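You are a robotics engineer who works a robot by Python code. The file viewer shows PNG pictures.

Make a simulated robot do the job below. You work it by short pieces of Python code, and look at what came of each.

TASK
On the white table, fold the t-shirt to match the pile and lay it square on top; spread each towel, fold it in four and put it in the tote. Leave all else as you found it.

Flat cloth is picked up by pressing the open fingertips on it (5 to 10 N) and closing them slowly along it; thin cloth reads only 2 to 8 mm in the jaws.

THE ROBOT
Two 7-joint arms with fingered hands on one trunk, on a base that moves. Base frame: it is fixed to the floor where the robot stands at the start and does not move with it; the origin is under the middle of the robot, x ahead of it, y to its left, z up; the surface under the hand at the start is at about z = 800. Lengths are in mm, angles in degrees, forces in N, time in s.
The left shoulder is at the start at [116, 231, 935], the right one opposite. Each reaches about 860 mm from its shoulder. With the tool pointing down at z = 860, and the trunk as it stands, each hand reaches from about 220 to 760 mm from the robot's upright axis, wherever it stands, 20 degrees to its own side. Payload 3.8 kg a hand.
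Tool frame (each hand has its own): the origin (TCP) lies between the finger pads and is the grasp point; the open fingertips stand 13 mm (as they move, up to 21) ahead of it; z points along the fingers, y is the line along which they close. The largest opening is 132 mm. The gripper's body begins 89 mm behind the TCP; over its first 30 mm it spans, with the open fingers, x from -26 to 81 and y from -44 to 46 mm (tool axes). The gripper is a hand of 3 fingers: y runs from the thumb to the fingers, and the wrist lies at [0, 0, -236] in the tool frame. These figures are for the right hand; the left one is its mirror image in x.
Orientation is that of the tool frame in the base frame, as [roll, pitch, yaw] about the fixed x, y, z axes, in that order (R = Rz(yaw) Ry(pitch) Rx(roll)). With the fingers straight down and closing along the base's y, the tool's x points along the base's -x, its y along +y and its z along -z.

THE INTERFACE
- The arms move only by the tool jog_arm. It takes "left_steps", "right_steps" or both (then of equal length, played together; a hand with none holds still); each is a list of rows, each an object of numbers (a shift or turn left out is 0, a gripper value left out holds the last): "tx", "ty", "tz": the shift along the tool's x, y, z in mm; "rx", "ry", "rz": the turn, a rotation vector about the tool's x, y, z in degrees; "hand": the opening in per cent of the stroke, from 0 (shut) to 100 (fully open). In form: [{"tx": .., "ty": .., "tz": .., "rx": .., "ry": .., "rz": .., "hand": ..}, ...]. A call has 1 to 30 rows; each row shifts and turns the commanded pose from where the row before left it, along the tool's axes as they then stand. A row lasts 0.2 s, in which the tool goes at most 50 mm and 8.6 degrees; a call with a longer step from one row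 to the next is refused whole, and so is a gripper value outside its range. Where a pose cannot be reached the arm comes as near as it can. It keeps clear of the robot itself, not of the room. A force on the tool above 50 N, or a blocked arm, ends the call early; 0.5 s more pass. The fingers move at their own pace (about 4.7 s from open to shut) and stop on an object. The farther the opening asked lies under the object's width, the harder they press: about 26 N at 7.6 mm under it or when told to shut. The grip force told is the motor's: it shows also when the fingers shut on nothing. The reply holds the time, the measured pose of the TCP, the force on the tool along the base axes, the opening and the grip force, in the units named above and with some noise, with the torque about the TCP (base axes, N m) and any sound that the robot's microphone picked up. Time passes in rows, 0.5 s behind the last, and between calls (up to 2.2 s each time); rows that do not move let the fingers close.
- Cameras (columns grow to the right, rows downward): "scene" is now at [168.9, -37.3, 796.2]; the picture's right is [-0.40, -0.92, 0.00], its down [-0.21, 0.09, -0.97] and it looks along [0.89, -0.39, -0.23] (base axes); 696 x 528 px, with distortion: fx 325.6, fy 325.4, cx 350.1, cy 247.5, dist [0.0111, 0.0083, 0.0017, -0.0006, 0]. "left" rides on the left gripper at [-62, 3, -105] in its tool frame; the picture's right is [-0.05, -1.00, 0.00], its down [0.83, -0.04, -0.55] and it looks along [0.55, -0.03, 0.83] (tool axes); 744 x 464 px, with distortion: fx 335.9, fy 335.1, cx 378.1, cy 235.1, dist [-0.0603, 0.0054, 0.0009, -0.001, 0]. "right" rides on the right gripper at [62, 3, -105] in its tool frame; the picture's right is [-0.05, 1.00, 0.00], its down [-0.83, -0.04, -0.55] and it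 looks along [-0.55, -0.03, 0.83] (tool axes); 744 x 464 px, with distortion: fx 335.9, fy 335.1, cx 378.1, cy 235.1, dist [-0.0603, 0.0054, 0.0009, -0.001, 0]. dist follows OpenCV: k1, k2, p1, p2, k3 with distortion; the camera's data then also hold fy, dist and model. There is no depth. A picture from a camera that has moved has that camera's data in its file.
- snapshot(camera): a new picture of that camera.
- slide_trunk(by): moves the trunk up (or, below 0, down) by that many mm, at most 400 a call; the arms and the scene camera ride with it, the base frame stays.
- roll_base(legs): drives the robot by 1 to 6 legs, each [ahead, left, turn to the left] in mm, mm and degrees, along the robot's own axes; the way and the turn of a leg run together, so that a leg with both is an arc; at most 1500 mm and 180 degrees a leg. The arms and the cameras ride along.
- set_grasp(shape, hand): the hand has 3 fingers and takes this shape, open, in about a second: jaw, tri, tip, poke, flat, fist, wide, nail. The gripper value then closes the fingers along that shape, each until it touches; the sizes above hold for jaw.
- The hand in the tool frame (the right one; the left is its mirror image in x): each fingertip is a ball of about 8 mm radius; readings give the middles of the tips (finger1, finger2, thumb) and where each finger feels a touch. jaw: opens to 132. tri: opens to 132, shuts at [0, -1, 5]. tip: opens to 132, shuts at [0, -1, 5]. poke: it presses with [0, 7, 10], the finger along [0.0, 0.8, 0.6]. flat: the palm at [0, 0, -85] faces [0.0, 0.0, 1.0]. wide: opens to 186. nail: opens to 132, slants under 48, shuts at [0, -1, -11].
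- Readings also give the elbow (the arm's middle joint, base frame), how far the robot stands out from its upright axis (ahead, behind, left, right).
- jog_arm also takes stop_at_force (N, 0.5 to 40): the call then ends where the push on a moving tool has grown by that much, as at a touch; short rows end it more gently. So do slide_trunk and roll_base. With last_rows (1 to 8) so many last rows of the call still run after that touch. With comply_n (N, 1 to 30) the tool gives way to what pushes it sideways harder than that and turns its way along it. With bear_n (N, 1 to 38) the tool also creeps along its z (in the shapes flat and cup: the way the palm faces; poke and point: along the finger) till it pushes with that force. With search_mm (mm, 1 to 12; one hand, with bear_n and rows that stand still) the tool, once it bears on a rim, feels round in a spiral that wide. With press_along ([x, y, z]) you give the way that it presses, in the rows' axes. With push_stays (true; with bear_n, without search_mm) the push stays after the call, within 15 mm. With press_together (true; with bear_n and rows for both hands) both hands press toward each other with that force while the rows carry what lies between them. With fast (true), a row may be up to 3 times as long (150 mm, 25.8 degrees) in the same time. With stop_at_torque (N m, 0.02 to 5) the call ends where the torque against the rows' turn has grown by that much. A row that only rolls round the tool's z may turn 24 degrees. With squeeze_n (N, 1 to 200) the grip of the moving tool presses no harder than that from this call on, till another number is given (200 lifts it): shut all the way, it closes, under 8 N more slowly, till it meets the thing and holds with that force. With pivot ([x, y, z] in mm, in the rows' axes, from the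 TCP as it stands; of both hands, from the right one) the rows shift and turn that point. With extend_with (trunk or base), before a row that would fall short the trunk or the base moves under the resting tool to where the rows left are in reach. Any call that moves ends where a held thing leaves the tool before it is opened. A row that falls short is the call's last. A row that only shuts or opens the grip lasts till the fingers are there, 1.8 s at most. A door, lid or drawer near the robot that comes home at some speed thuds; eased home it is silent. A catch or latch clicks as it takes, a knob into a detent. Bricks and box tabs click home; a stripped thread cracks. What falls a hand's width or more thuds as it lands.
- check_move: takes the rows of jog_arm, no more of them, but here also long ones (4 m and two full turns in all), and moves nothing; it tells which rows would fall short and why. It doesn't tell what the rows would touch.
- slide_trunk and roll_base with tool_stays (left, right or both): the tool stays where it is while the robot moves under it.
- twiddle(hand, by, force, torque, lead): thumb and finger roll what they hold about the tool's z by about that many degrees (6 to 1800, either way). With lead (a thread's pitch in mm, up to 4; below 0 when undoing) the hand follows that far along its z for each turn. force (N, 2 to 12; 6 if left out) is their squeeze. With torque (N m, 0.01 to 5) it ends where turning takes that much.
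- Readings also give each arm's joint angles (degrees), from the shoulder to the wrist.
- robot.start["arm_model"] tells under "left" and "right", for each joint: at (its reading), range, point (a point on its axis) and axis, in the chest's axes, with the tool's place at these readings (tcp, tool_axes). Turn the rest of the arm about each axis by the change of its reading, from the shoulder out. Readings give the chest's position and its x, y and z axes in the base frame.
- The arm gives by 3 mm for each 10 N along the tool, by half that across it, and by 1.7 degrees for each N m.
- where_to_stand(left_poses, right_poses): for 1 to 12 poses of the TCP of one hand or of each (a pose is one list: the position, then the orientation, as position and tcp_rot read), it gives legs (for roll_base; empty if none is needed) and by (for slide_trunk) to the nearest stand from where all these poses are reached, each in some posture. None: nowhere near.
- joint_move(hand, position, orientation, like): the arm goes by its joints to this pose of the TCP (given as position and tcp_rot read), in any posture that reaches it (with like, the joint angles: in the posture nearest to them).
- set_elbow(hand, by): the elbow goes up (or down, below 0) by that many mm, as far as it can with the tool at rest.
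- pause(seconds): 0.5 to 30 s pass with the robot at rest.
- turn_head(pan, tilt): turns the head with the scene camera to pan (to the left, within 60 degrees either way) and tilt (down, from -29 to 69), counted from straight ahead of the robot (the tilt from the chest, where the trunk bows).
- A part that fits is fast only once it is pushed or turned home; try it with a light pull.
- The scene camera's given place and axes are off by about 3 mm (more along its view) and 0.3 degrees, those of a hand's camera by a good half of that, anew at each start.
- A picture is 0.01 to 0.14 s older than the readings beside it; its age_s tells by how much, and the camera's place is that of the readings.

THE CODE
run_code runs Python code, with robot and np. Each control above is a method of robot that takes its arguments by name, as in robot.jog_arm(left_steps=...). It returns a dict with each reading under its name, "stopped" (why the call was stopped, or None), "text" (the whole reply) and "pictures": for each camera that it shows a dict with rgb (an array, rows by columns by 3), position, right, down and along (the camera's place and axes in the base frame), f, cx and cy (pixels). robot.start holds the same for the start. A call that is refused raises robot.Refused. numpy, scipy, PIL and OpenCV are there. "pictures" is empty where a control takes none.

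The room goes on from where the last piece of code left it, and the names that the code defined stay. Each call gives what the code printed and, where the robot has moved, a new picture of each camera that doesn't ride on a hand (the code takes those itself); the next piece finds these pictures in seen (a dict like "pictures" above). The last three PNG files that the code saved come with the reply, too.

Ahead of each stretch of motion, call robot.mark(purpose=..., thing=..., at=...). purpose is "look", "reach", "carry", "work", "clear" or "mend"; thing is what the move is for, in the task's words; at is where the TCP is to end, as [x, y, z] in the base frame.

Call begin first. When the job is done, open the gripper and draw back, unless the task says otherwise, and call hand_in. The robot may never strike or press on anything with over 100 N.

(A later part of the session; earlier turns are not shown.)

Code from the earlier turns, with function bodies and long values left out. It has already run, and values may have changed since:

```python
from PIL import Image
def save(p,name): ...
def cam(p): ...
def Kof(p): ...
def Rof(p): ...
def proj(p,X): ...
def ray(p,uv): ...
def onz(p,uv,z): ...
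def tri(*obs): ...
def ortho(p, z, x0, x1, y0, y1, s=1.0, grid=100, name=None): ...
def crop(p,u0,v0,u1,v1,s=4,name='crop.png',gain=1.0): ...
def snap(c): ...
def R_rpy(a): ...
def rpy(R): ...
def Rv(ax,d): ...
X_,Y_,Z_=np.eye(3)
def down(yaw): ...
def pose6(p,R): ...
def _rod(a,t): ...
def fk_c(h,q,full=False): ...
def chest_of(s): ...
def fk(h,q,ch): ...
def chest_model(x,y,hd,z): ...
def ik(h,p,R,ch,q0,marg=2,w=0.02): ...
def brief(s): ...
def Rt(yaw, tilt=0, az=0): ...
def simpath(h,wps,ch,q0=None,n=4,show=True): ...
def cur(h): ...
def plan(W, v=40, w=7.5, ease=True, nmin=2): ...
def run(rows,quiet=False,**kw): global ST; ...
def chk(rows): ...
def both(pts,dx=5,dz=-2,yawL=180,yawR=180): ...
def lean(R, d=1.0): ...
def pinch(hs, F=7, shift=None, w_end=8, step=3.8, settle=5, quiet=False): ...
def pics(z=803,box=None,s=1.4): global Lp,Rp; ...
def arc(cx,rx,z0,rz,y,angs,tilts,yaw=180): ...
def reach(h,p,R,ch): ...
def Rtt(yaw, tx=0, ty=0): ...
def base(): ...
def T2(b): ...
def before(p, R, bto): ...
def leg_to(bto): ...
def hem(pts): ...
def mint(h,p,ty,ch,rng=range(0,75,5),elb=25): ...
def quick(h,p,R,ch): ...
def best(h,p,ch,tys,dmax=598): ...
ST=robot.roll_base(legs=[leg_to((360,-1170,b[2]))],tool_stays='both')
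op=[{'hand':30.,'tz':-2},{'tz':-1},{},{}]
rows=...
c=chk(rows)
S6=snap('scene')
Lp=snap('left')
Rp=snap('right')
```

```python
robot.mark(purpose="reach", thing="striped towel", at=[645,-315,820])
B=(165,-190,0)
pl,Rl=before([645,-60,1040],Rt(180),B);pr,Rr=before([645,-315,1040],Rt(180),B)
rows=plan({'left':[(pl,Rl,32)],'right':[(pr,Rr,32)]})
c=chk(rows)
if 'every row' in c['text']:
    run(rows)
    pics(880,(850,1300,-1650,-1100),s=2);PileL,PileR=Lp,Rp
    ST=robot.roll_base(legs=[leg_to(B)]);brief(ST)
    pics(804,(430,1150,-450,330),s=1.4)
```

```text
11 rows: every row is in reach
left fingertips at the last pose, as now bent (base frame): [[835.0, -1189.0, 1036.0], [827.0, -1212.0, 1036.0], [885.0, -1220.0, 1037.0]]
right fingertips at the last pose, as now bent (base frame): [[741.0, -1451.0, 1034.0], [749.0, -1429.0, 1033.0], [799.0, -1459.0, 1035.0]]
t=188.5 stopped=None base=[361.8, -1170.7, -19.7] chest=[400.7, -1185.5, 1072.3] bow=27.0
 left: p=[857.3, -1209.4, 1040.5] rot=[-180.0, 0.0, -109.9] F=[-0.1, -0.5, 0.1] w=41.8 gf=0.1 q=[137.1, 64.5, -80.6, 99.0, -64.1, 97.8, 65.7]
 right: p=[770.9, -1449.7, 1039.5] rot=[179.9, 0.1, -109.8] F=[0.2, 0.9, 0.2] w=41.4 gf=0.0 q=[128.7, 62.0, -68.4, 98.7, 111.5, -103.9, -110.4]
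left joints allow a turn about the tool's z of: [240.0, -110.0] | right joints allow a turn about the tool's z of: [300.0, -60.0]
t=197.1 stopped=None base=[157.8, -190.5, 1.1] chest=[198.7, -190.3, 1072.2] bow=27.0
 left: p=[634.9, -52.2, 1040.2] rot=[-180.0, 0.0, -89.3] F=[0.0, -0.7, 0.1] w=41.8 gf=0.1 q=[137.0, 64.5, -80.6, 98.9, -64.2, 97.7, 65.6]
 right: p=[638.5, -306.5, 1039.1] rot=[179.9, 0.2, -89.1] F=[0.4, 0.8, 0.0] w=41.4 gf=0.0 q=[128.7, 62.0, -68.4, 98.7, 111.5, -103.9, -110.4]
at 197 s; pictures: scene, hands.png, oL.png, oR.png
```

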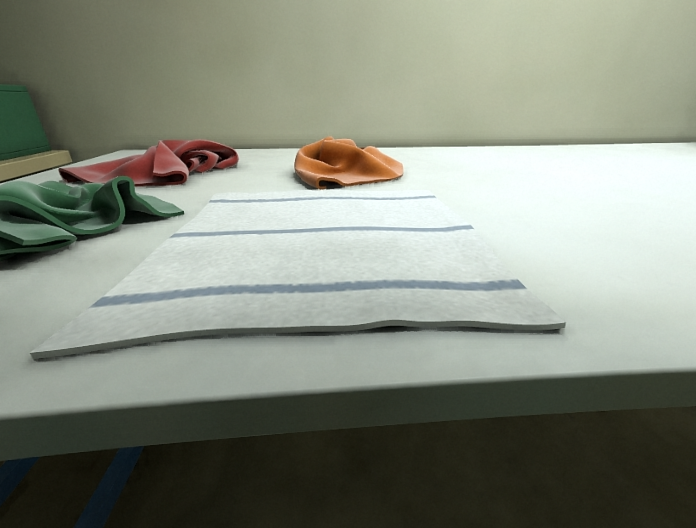

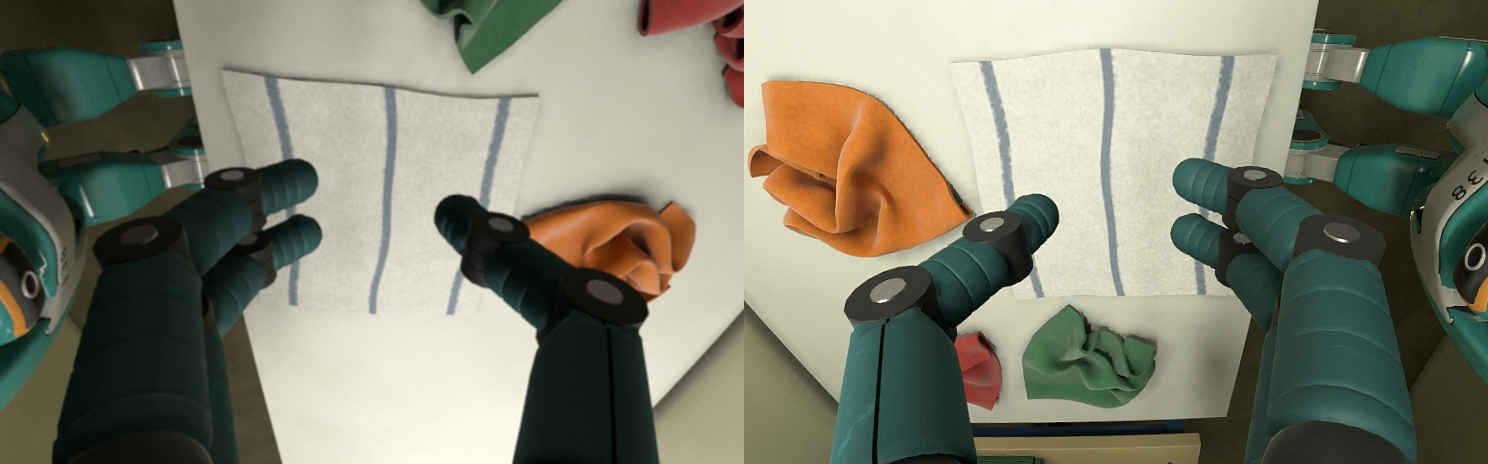

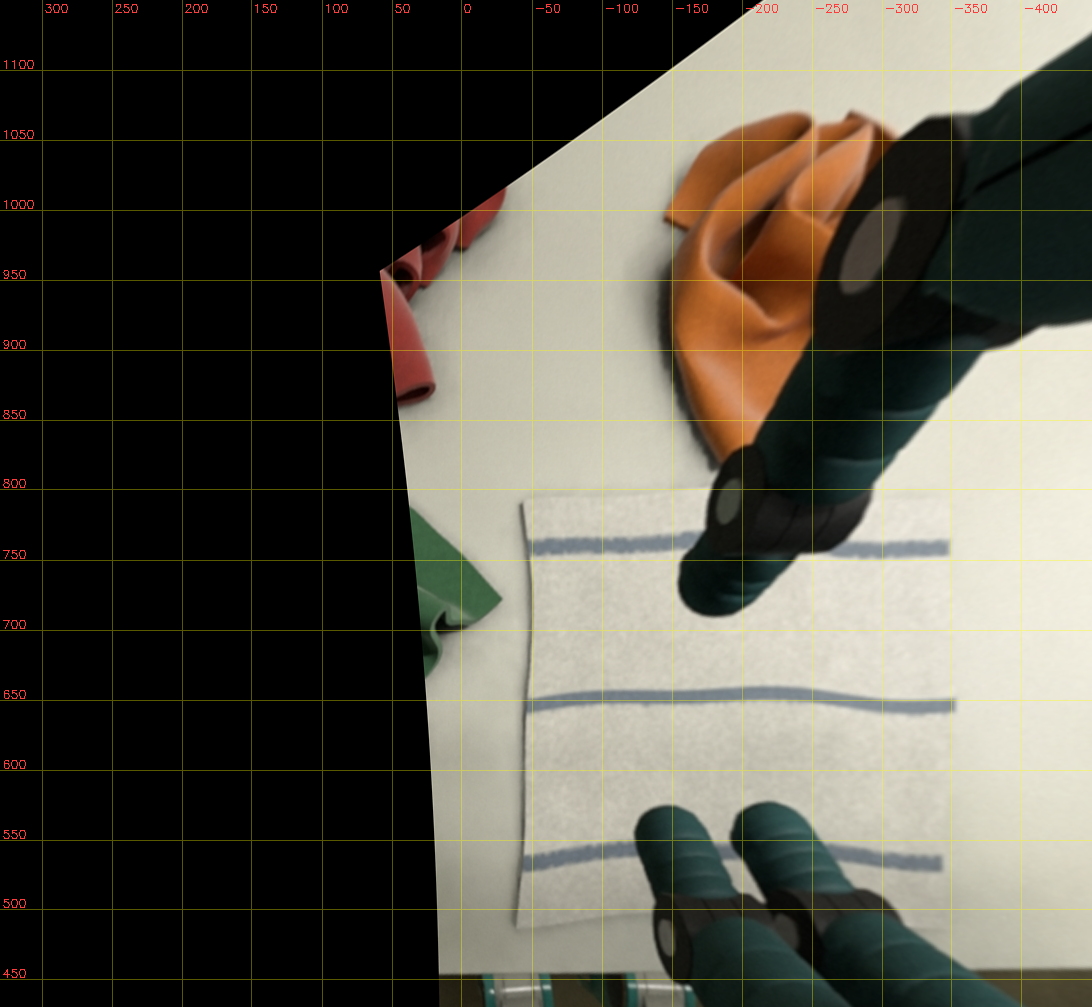

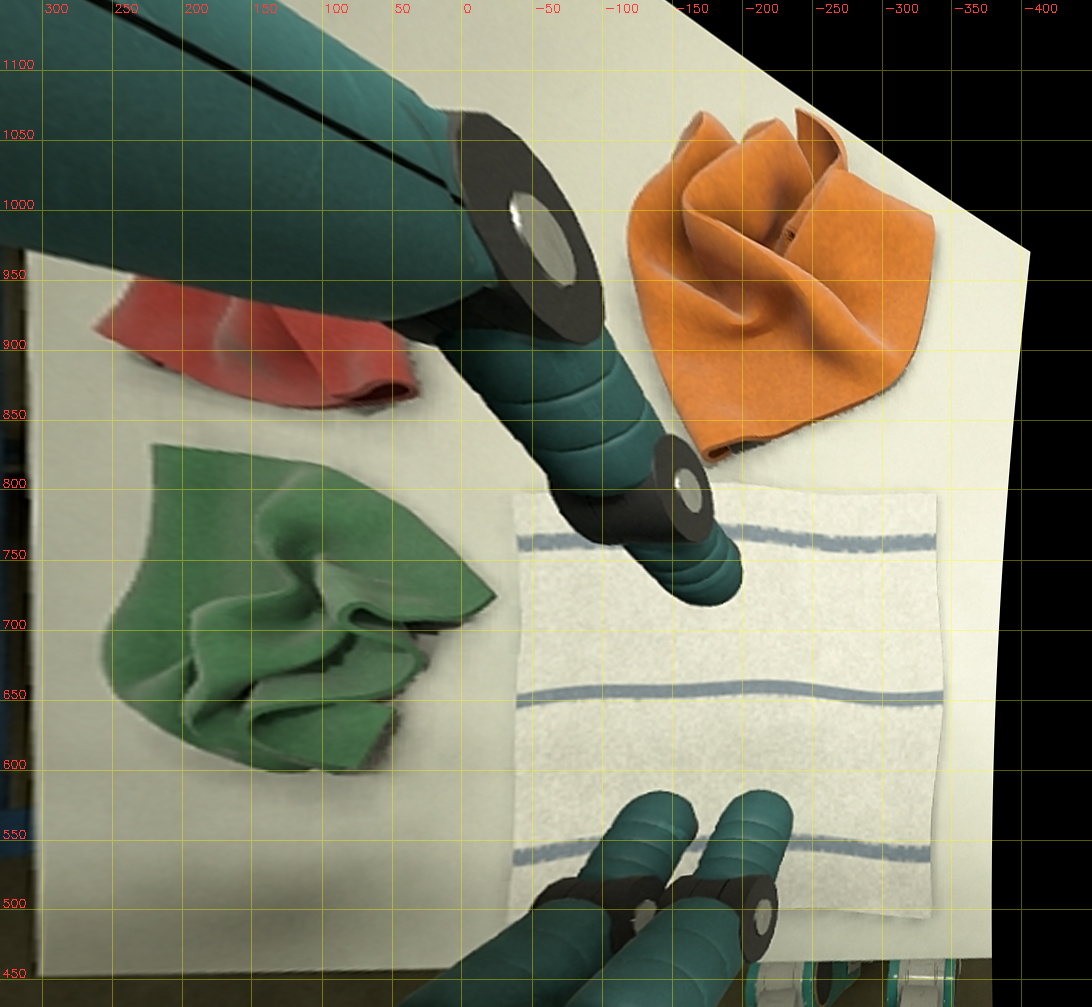

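```python
yL,yR=-73,-316
rows=plan({'left':[([640,yL,865],lean(Rt(180),.7)),([640,yL,825],lean(Rt(180),.7))],'right':[([645.5,yR,865],lean(Rt(180),.7)),([645.5,yR,823],lean(Rt(180),.7))]},v=35)
c=chk(rows)
if 'every row' in c['text']:
    run(rows,quiet=True)
    robot.mark(purpose="work", thing="striped towel", at=[645,yR,813])
    pinch(['left','right'],F=7)
pics(806,(430,900,-450,50),s=1.6)
```

```text
8 rows: every row is in reach
left fingertips at the last pose, as now bent (base frame): [[611.0, -61.0, 821.0], [611.0, -85.0, 821.0], [670.0, -73.0, 821.0]]
right fingertips at the last pose, as now bent (base frame): [[616.0, -328.0, 819.0], [616.0, -304.0, 818.0], [675.0, -316.0, 819.0]]
pressed [([639.7, -72.7, 817.2], [0.2, 0.4, 7.2], [0.12, 0.08, -0.03]), ([644.5, -315.7, 814.2], [0.7, -0.5, 7.5], [-0.1, 0.09, 0.0])]
t=205.7 stopped=None base=[157.7, -190.4, 1.1] chest=[197.7, -189.9, 1070.9] bow=27.1
 left: p=[639.6, -73.1, 815.0] rot=[179.5, -0.1, -90.3] F=[-0.2, -1.6, 6.9] w=9.6 gf=25.3 q=[117.1, 57.7, -90.2, 106.4, -84.1, 75.5, 71.7]
 right: p=[644.6, -315.4, 811.9] rot=[179.3, 0.2, -90.2] F=[0.3, 1.5, 7.8] w=8.0 gf=25.6 q=[106.7, 60.7, -77.9, 107.7, 91.0, -82.8, -108.0]
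left joints allow a turn about the tool's z of: [240.0, -100.0] | right joints allow a turn about the tool's z of: [280.0, -60.0]
at 206 s; pictures: scene, hands.png, oL.png, oR.png
```

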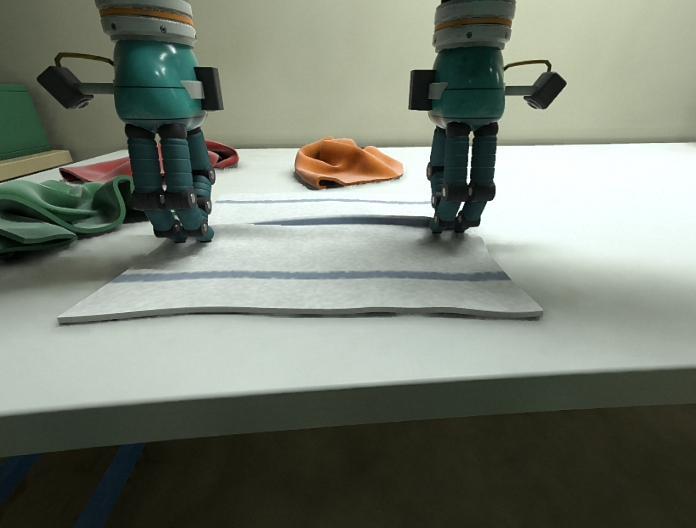

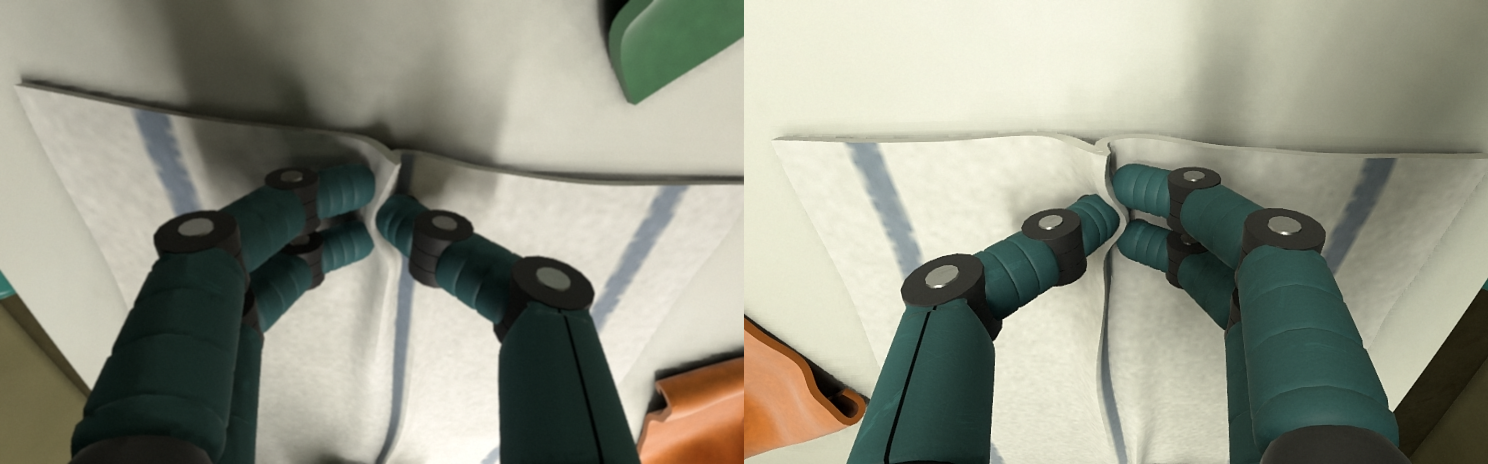

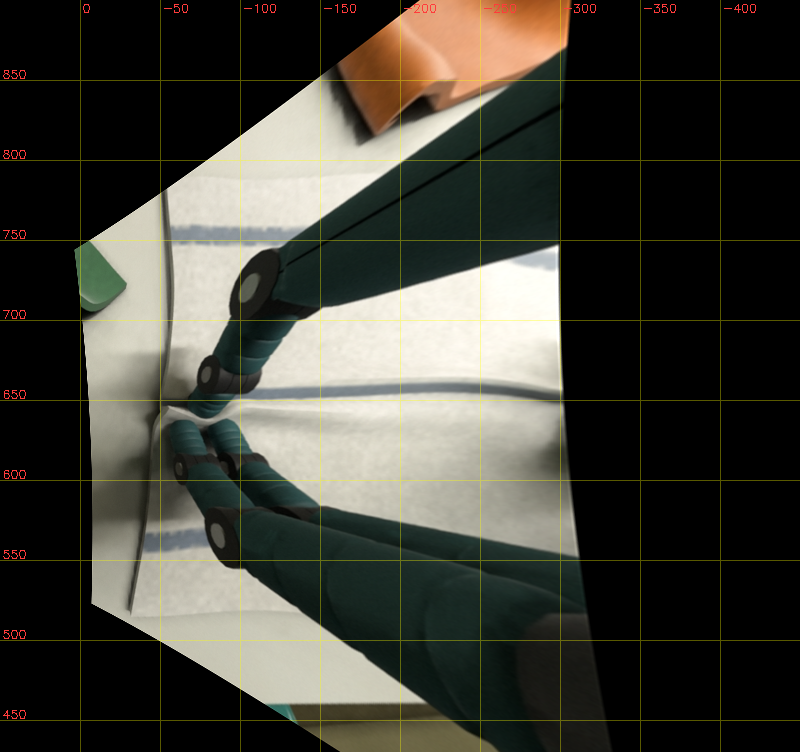

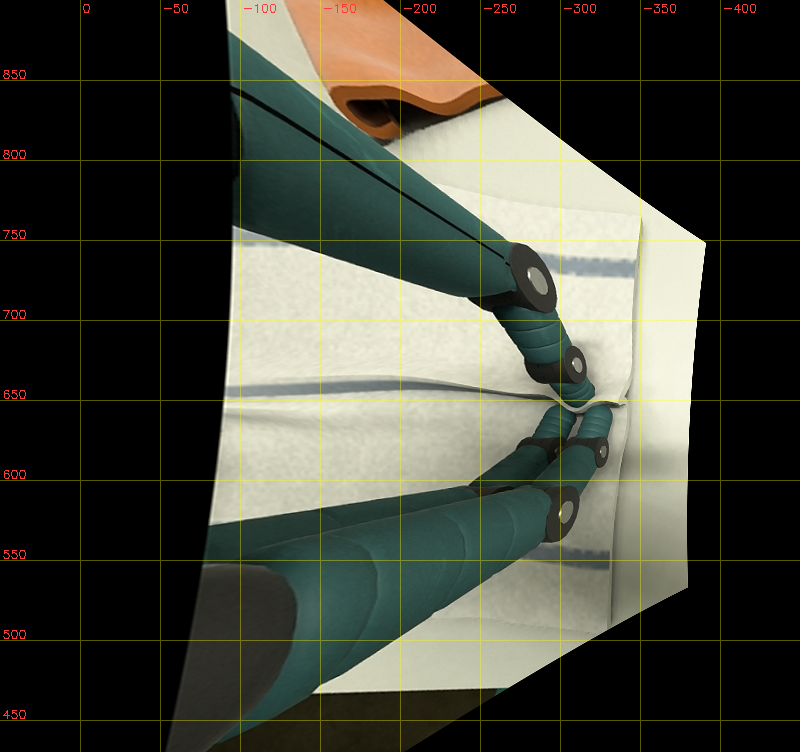

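```python
robot.mark(purpose="work", thing="striped towel", at=[655,yR,822])
rows=plan(both([(642,880,3),(670,950,12),(785,968,25)],dx=5,dz=-3),v=28)
c=chk(rows)
if 'every row' in c['text']: run(rows)
pics()
```

```text
11 rows: every row is in reach
left fingertips at the last pose, as now bent (base frame): [[779.0, -60.0, 958.0], [780.0, -84.0, 959.0], [793.0, -72.0, 967.0]]
right fingertips at the last pose, as now bent (base frame): [[785.0, -328.0, 956.0], [785.0, -304.0, 956.0], [797.0, -316.0, 963.0]]
t=208.4 stopped=None base=[157.7, -190.4, 1.1] chest=[197.8, -190.2, 1073.4] bow=26.9
 left: p=[785.8, -72.6, 965.1] rot=[-155.4, 0.1, -89.9] F=[-0.3, -2.8, -0.5] w=9.0 gf=26.0 q=[128.1, 56.8, -85.5, 92.4, -94.8, 76.9, 64.5]
 right: p=[789.9, -315.4, 962.4] rot=[-155.2, -0.3, -89.8] F=[1.1, 2.6, -0.1] w=6.2 gf=26.1 q=[118.6, 59.5, -73.0, 94.6, 78.9, -84.0, -116.7]
left joints allow a turn about the tool's z of: [230.0, -110.0] | right joints allow a turn about the tool's z of: [300.0, -50.0]
at 210 s; pictures: scene, hands.png
```

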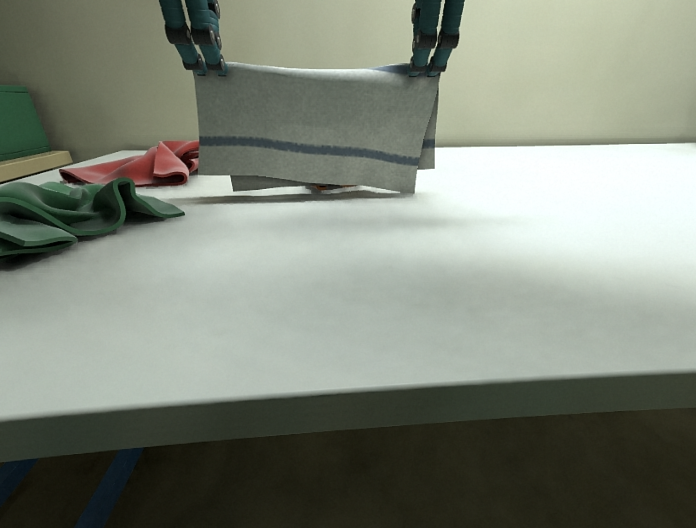

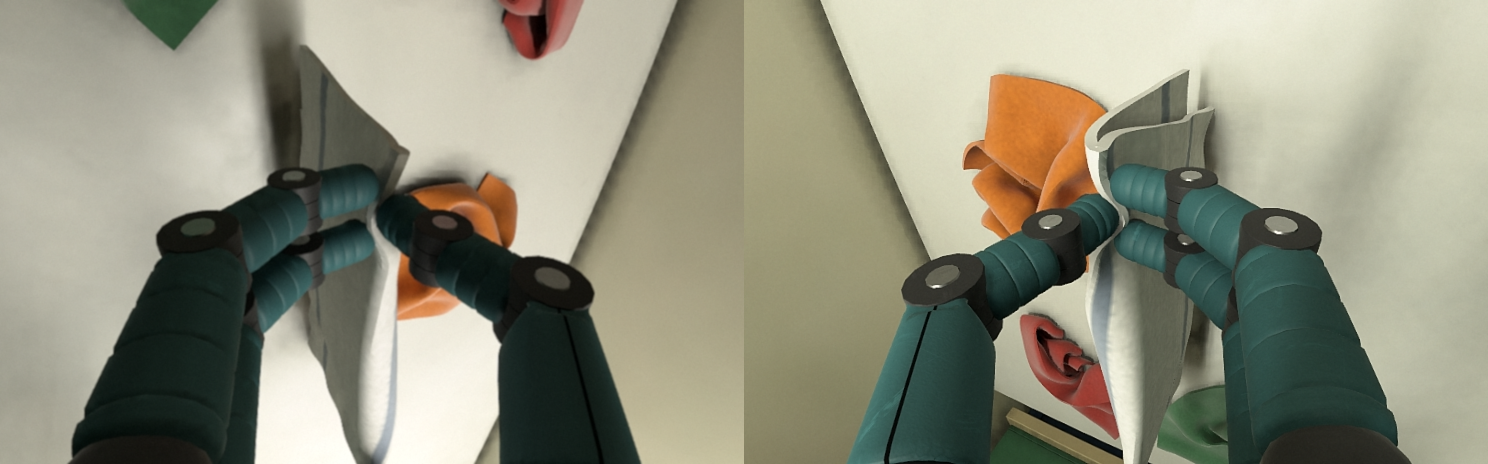

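```python
rows=plan(both([(700,975,12),(600,960,0),(640,915,-4),(700,862,-10),(748,821,-15)],dx=5,dz=-3),v=26)
c=chk(rows)
if 'every row' in c['text']:
    run(rows)
    robot.mark(purpose="clear", thing="striped towel", at=[700,yR,900])
    op=[{'hand':22.,'tz':-2},{'tz':-1},{},{}]
    run({'left':op,'right':op},quiet=True)
    rows=plan(both([(768,826,-10),(765,870,-5),(660,930,0)],dx=5,dz=-3),v=22)
    run(rows)
pics(808,(500,850,-400,20),s=2.4)
```

```text
17 rows: every row is in reach
left fingertips at the last pose, as now bent (base frame): [[740.0, -61.0, 820.0], [740.0, -85.0, 820.0], [756.0, -73.0, 817.0]]
right fingertips at the last pose, as now bent (base frame): [[747.0, -328.0, 816.0], [747.0, -304.0, 816.0], [761.0, -316.0, 813.0]]
t=215.0 stopped=None base=[157.7, -190.4, 1.1] chest=[197.9, -189.8, 1071.7] bow=27.0
 left: p=[747.9, -72.6, 820.3] rot=[165.2, -0.3, -89.7] F=[-0.1, -3.0, 0.9] w=8.2 gf=26.7 q=[115.3, 37.6, -87.3, 53.6, -70.7, 92.9, 38.8]
 right: p=[753.2, -315.4, 817.9] rot=[165.0, -0.1, -90.0] F=[-0.2, 2.8, 0.7] w=5.9 gf=25.6 q=[110.0, 40.6, -77.3, 55.5, 101.2, -97.2, -139.9]
left joints allow a turn about the tool's z of: [210.0, -140.0] | right joints allow a turn about the tool's z of: [320.0, -30.0]
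t=218.5 stopped=None base=[157.7, -190.4, 1.1] chest=[198.4, -189.9, 1071.4] bow=27.1
 left: p=[659.7, -72.7, 930.0] rot=[180.0, 0.2, -90.2] F=[0.4, -0.5, -0.2] w=29.0 gf=0.1 q=[127.6, 59.4, -85.4, 100.3, -73.4, 86.5, 66.3]
 right: p=[664.3, -316.7, 927.2] rot=[-179.9, 0.2, -90.0] F=[0.4, 0.5, 0.4] w=28.5 gf=0.1 q=[117.2, 62.2, -72.5, 102.1, 101.2, -93.5, -112.0]
left joints allow a turn about the tool's z of: [240.0, -110.0] | right joints allow a turn about the tool's z of: [290.0, -60.0]
at 218 s; pictures: scene, hands.png, oL.png, oR.png
```

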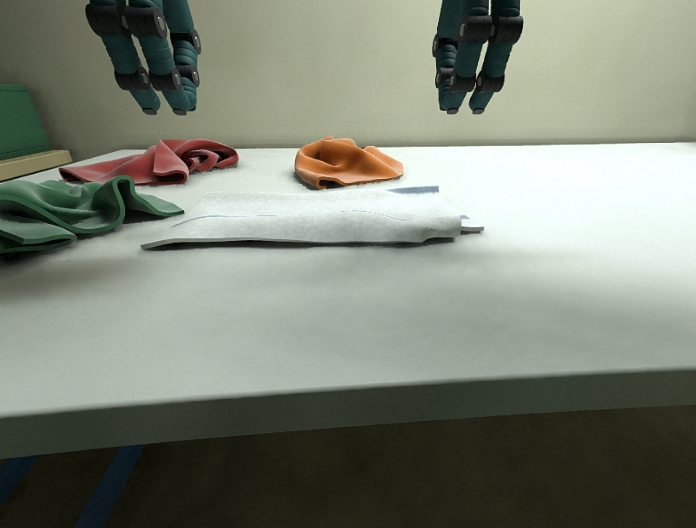

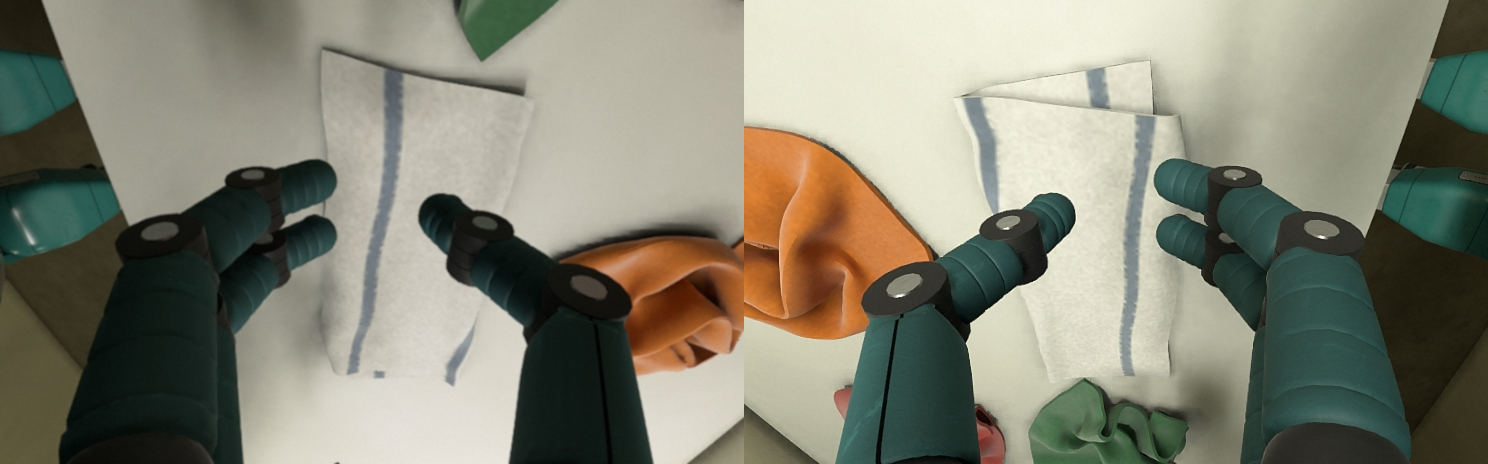

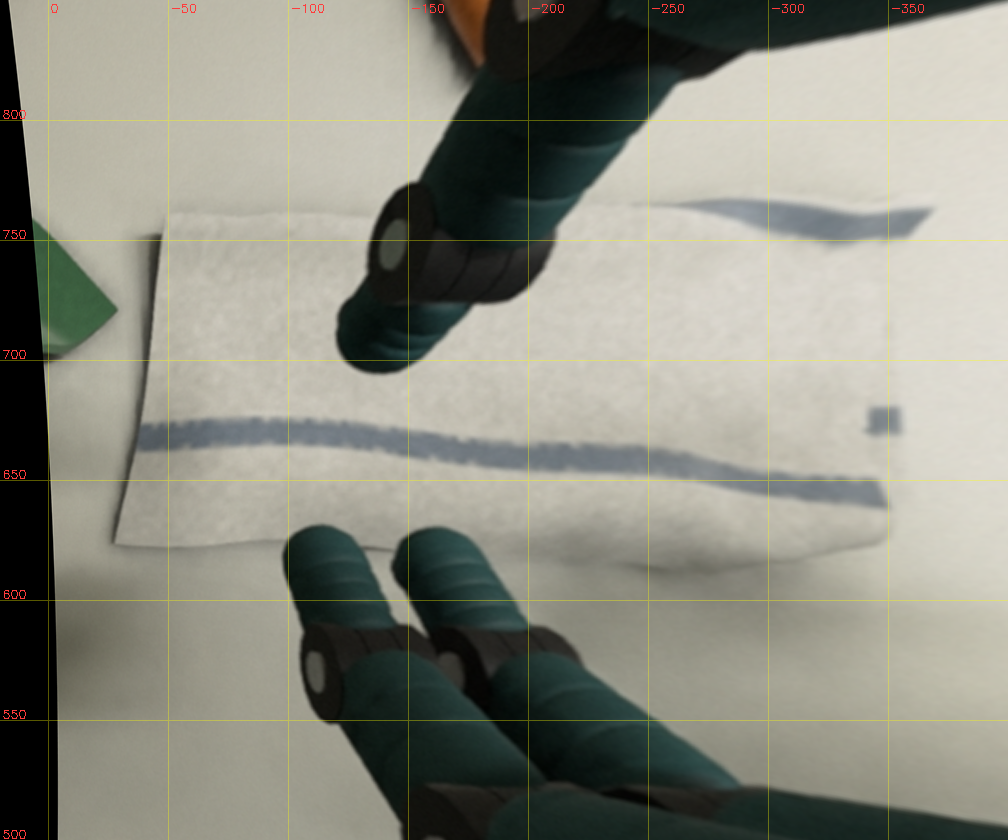

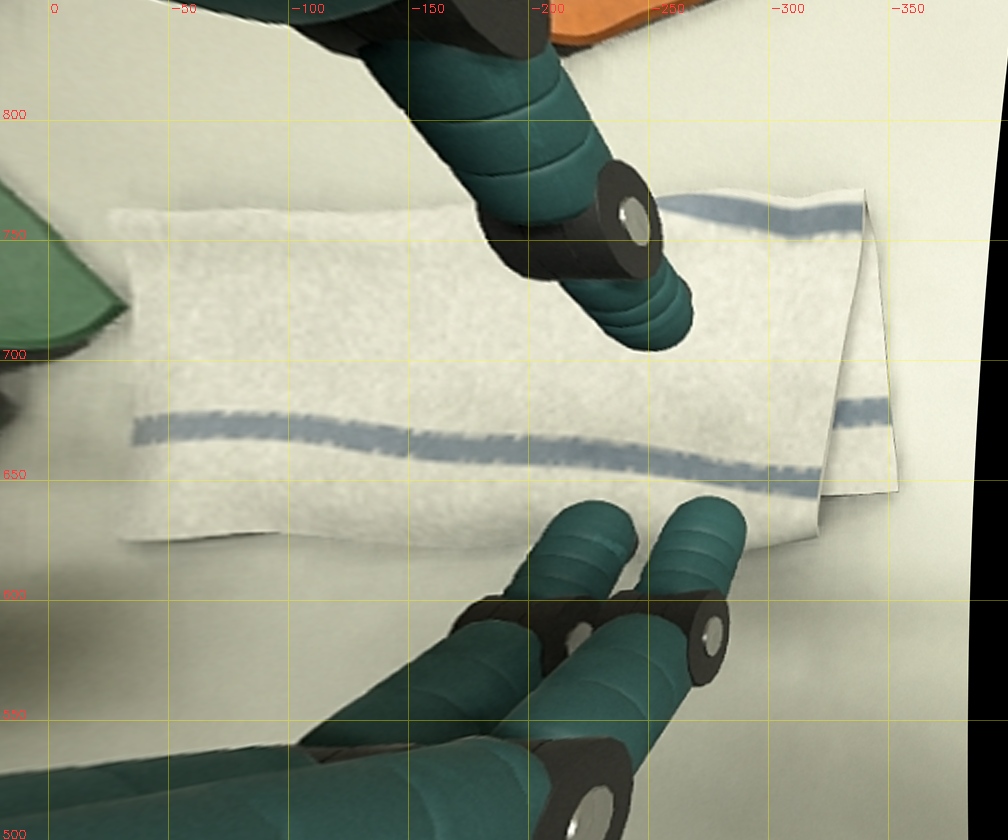

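```python
S7=snap('scene')
crop(S7,130,175,320,260,7,'crop.png',1.0)
crop(S7,320,175,510,260,7,'crop2.png',1.0)
print(onz(S7,[(142,250),(185,246),(455,240),(484,232)],801));
```

```text
[[ 631.6  -20.7  801. ]
 [ 637.9  -56.9  801. ]
 [ 633.9 -320.6  801. ]
 [ 652.5 -358.8  801. ]]
at 218 s; pictures: crop.png, crop2.png
```

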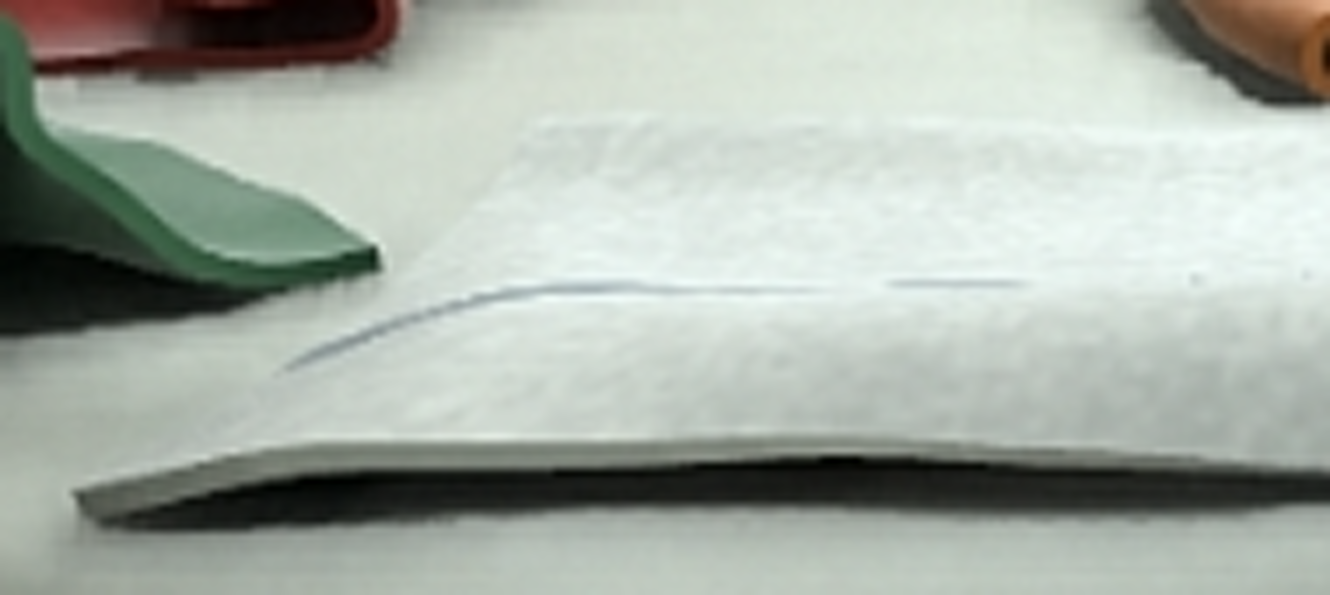

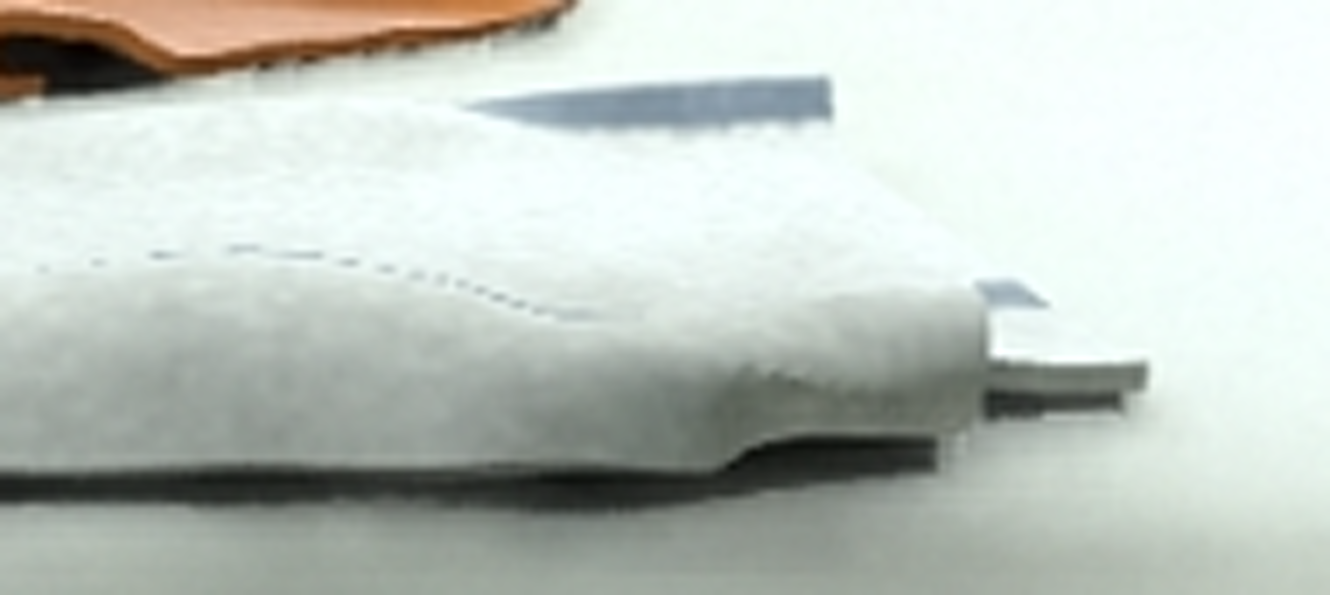

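```python
robot.mark(purpose="mend", thing="striped towel", at=[660,-303,818])
yL,yR=-53,-302
rows=plan({'left':[([653,yL,860],lean(Rt(180),-6),21.5),([653,yL,832],lean(Rt(180),-6))],'right':[([654,yR,860],lean(Rt(180),-2),21.5),([654,yR,830],lean(Rt(180),-2))]},v=25)
c=chk(rows)
if 'every row' in c['text']:
    run(rows,quiet=True)
    pinch(['left','right'],F=6,shift={'left':-1,'right':-1},w_end=7)
pics()
```

```text
6 rows: every row is in reach
left fingertips at the last pose, as now bent (base frame): [[631.0, -42.0, 825.0], [631.0, -66.0, 825.0], [678.0, -54.0, 831.0]]
right fingertips at the last pose, as now bent (base frame): [[633.0, -314.0, 823.0], [632.0, -290.0, 824.0], [679.0, -302.0, 826.0]]
pressed [([654.2, -53.9, 820.0], [-1.3, 0.2, 6.9], [0.07, 0.13, -0.02]), ([654.0, -301.2, 817.5], [0.7, -0.1, 6.6], [-0.09, 0.16, 0.0])]
t=224.4 stopped=None base=[157.7, -190.4, 1.1] chest=[197.1, -190.0, 1072.4] bow=26.9
 left: p=[664.8, -54.2, 816.1] rot=[-174.2, -0.4, -90.1] F=[-1.4, -0.9, 6.1] w=12.2 gf=25.9 q=[116.8, 60.7, -91.3, 107.7, -90.2, 72.3, 71.6]
 right: p=[664.5, -301.1, 817.4] rot=[-178.1, 0.2, -90.0] F=[-1.4, 1.1, 6.4] w=14.2 gf=25.4 q=[107.7, 57.8, -78.0, 104.4, 89.0, -82.7, -108.1]
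left joints allow a turn about the tool's z of: [240.0, -100.0] | right joints allow a turn about the tool's z of: [280.0, -60.0]
at 224 s; pictures: scene, hands.png
```

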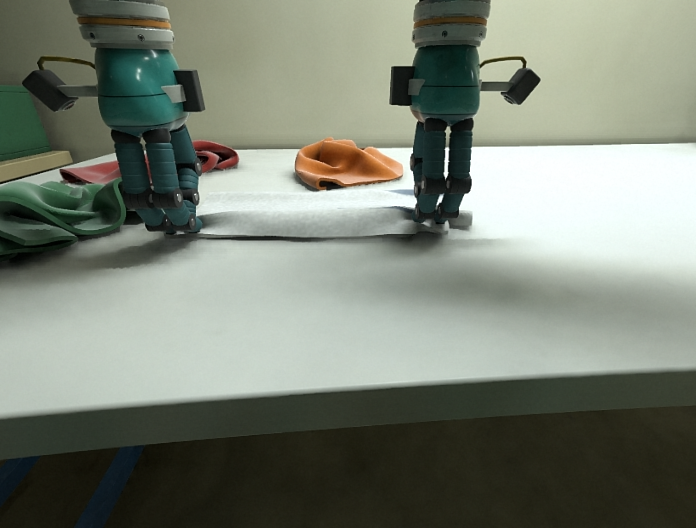

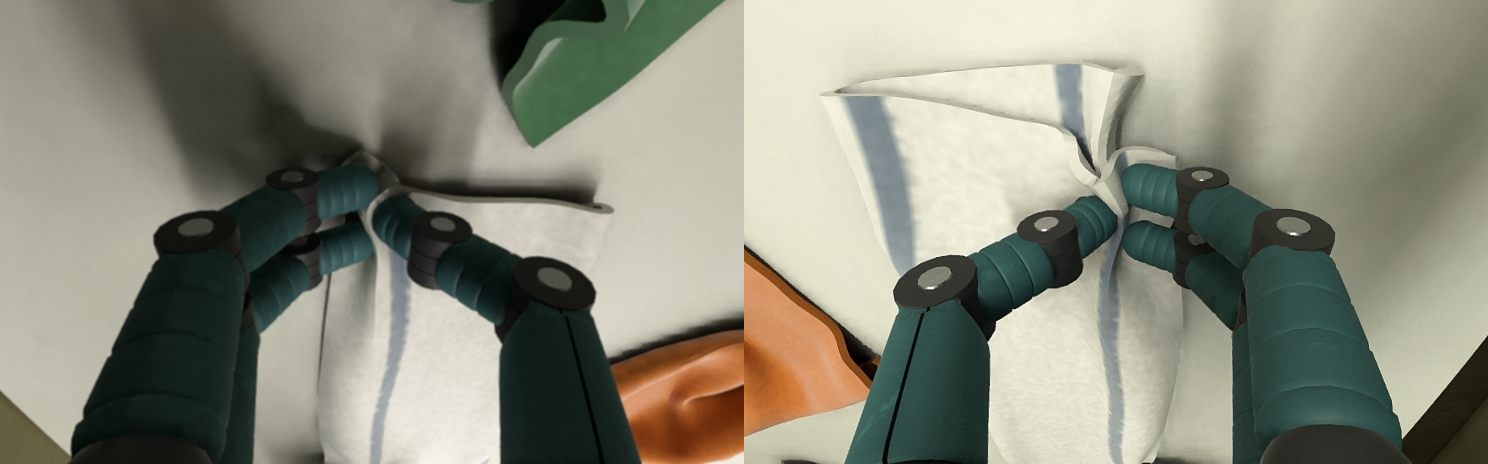

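```python
rows=plan({'left':[([668,yL,850],Rt(180,3)),([690,yL,905],Rt(180,0))],'right':[([668,yR,850],Rt(180,0)),([690,yR,903],Rt(180,0))]},v=20)
run(rows)
pics()
```

```text
t=226.1 stopped=None base=[157.7, -190.4, 1.1] chest=[198.3, -190.1, 1072.5] bow=27.0
 left: p=[690.8, -53.0, 903.4] rot=[-179.8, 0.3, -89.9] F=[-0.1, -1.7, -0.3] w=9.1 gf=25.9 q=[123.4, 58.9, -85.9, 94.8, -76.6, 85.1, 60.8]
 right: p=[691.2, -302.4, 900.5] rot=[-179.8, -0.1, -90.0] F=[0.5, 1.4, -0.1] w=10.2 gf=26.4 q=[114.6, 57.1, -73.0, 95.5, 97.2, -92.3, -114.6]
left joints allow a turn about the tool's z of: [230.0, -110.0] | right joints allow a turn about the tool's z of: [290.0, -50.0]
at 226 s; pictures: scene, hands.png
```

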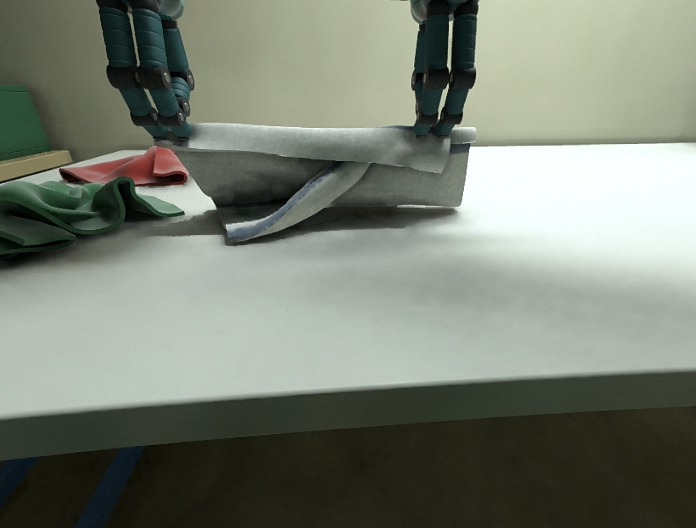

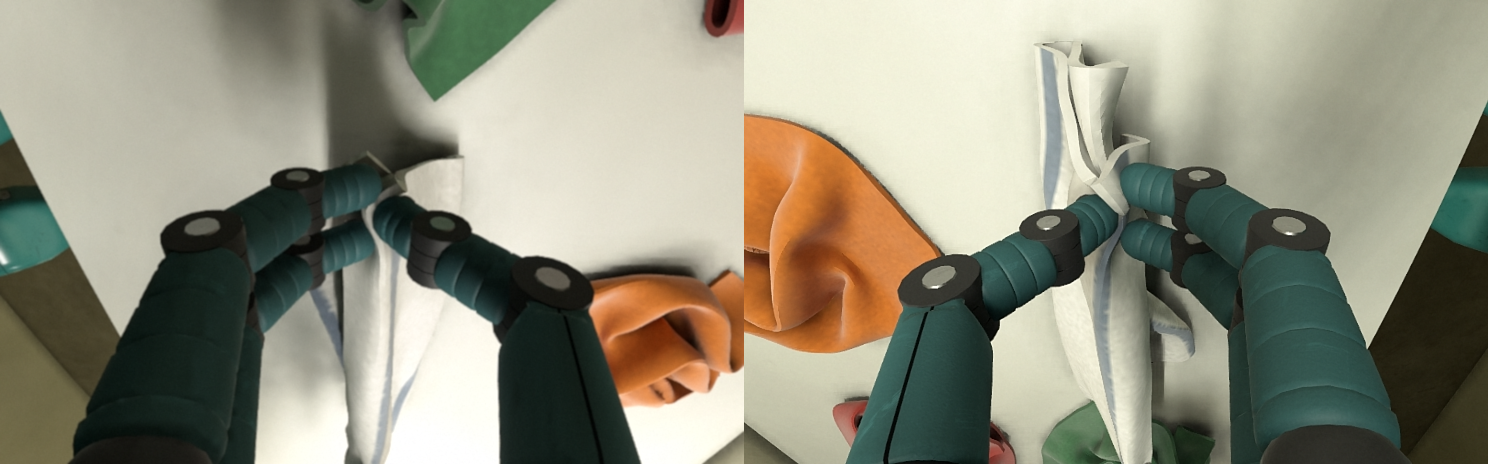

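```python
run({'right':[{'hand':30.},{},{}]},quiet=True)
RH=Rv(X_,80)@Rt(180)   # right hand pointing to +y, closing along x
rows=plan({'left':[([700,-75,1000],Rt(180,8)),([720,-140,1260],Rt(180,35))],
           'right':[([680,-360,950],Rv(X_,20)@Rt(180),45),([690,-400,1000],RH,45)]},v=32)
c=chk(rows)
if 'every row' in c['text']:
    run(rows)
    b=base();ST=robot.roll_base(legs=[leg_to((160,-800,0))]);brief(ST)
    ST=robot.turn_head(pan=0,tilt=3)
pics()
```

```text
13 rows: every row is in reach
left fingertips at the last pose, as now bent (base frame): [[718.0, -128.0, 1253.0], [717.0, -152.0, 1253.0], [727.0, -140.0, 1263.0]]
right fingertips at the last pose, as now bent (base frame): [[662.0, -397.0, 987.0], [662.0, -393.0, 1011.0], [719.0, -396.0, 999.0]]
t=230.9 stopped=None base=[157.7, -190.4, 1.1] chest=[198.3, -190.0, 1072.7] bow=27.0
 left: p=[721.4, -139.5, 1259.6] rot=[-145.3, 0.2, -90.1] F=[-0.1, -0.6, -1.1] w=6.7 gf=26.1 q=[157.8, 47.2, -78.9, 72.5, -83.7, 98.3, 58.3]
 right: p=[690.1, -400.0, 999.4] rot=[179.7, 80.1, -90.3] F=[0.3, 1.8, 2.6] w=59.4 gf=0.0 q=[60.9, 77.5, -24.9, 86.0, 156.9, -71.9, -169.9]
left joints allow a turn about the tool's z of: [230.0, -110.0] | right joints allow a turn about the tool's z of: [340.0, -30.0]
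t=237.2 stopped=None base=[157.6, -801.1, -0.1] chest=[200.4, -796.0, 1072.2] bow=26.9
 left: p=[724.7, -755.1, 1259.6] rot=[-145.3, 0.2, -91.2] F=[-0.2, -0.7, -0.8] w=6.7 gf=26.0 q=[157.8, 47.2, -78.9, 72.5, -83.7, 98.3, 58.3]
 right: p=[688.6, -1014.5, 999.2] rot=[179.5, 80.1, -91.6] F=[0.3, 1.9, 2.6] w=59.4 gf=0.0 q=[60.9, 77.6, -25.0, 86.1, 156.9, -71.8, -169.8]
at 240 s; pictures: scene, hands.png
```

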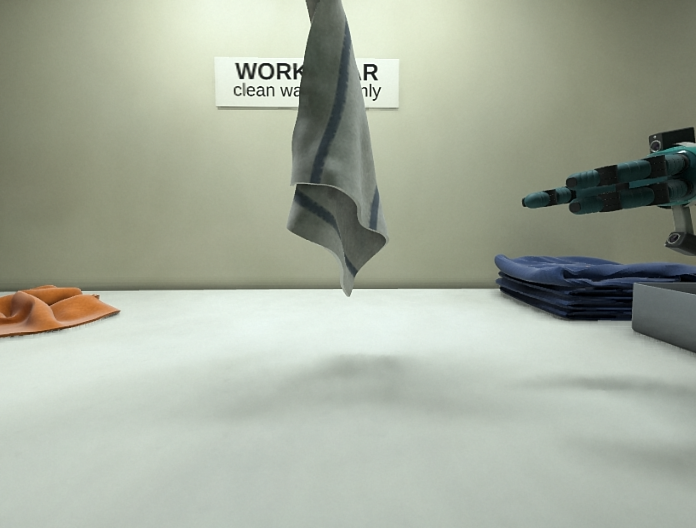

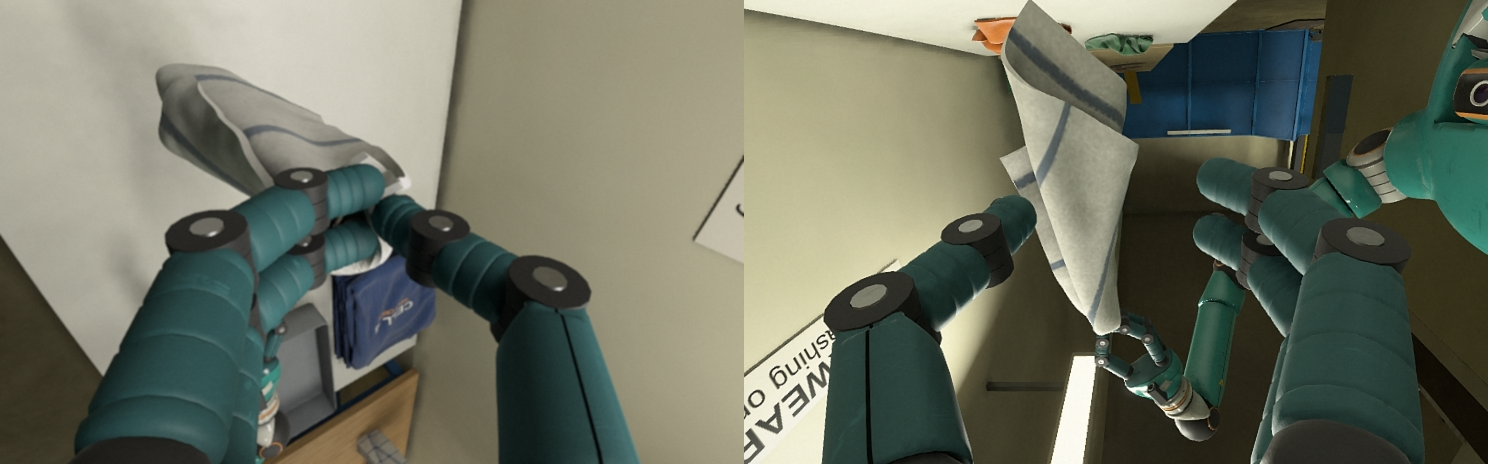

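```python
S7=snap('scene')
a=crop(S7,260,0,420,310,3,None,1.6)
b_=crop(Rp,220,0,420,340,3,None,1.3)[::-1,::-1]
c_=crop(Lp,130,40,430,240,3,'crop2.png',1.3)
Image.fromarray(np.hstack([np.pad(a,((0,90),(0,0),(0,0))),b_])).save('crop.png')
print(tri((S7,(347,296)),(Rp,(286,-2))))
print(tri((S7,(297,183)),(Rp,(394,145))))
print(tri((S7,(388,240)),(Rp,(258,57))))
print(cam(S7),cam(Rp))
```

```text
(array([ 766.8, -792.7,  880.8]), [2.149388267910879, 3.7161911719734486])
(array([ 677.6, -742.4, 1016.9]), [0.3556108861842169, 0.32560574839033357])
(array([ 779.8, -848.2,  942.5]), [10.499354476363324, 20.086190683121252])
{'position': array([ 345. , -796. ,  969.4]), 'right': array([-0., -1.,  0.]), 'down': array([-0.1,  0. , -1. ]), 'along': array([ 1. , -0. , -0.1]), 'f': 325.6, 'cx': 350.1, 'cy': 247.5, 'fy': 325.4, 'dist': array([ 0.,  0.,  0., -0.,  0.]), 'model': 'radial', 'age_s': 0.037} {'position': array([  682.6, -1128.2,   956.7]), 'right': array([-1. ,  0. ,  0.1]), 'down': array([ 0. , -0.4,  0.9]), 'along': array([0. , 0.9, 0.4]), 'f': 335.9, 'cx': 378.1, 'cy': 235.1, 'fy': 335.1, 'dist': array([-0.1,  0. ,  0. , -0. ,  0. ]), 'model': 'radial', 'age_s': 0.033}
at 241 s; pictures: crop2.png, crop.png
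```

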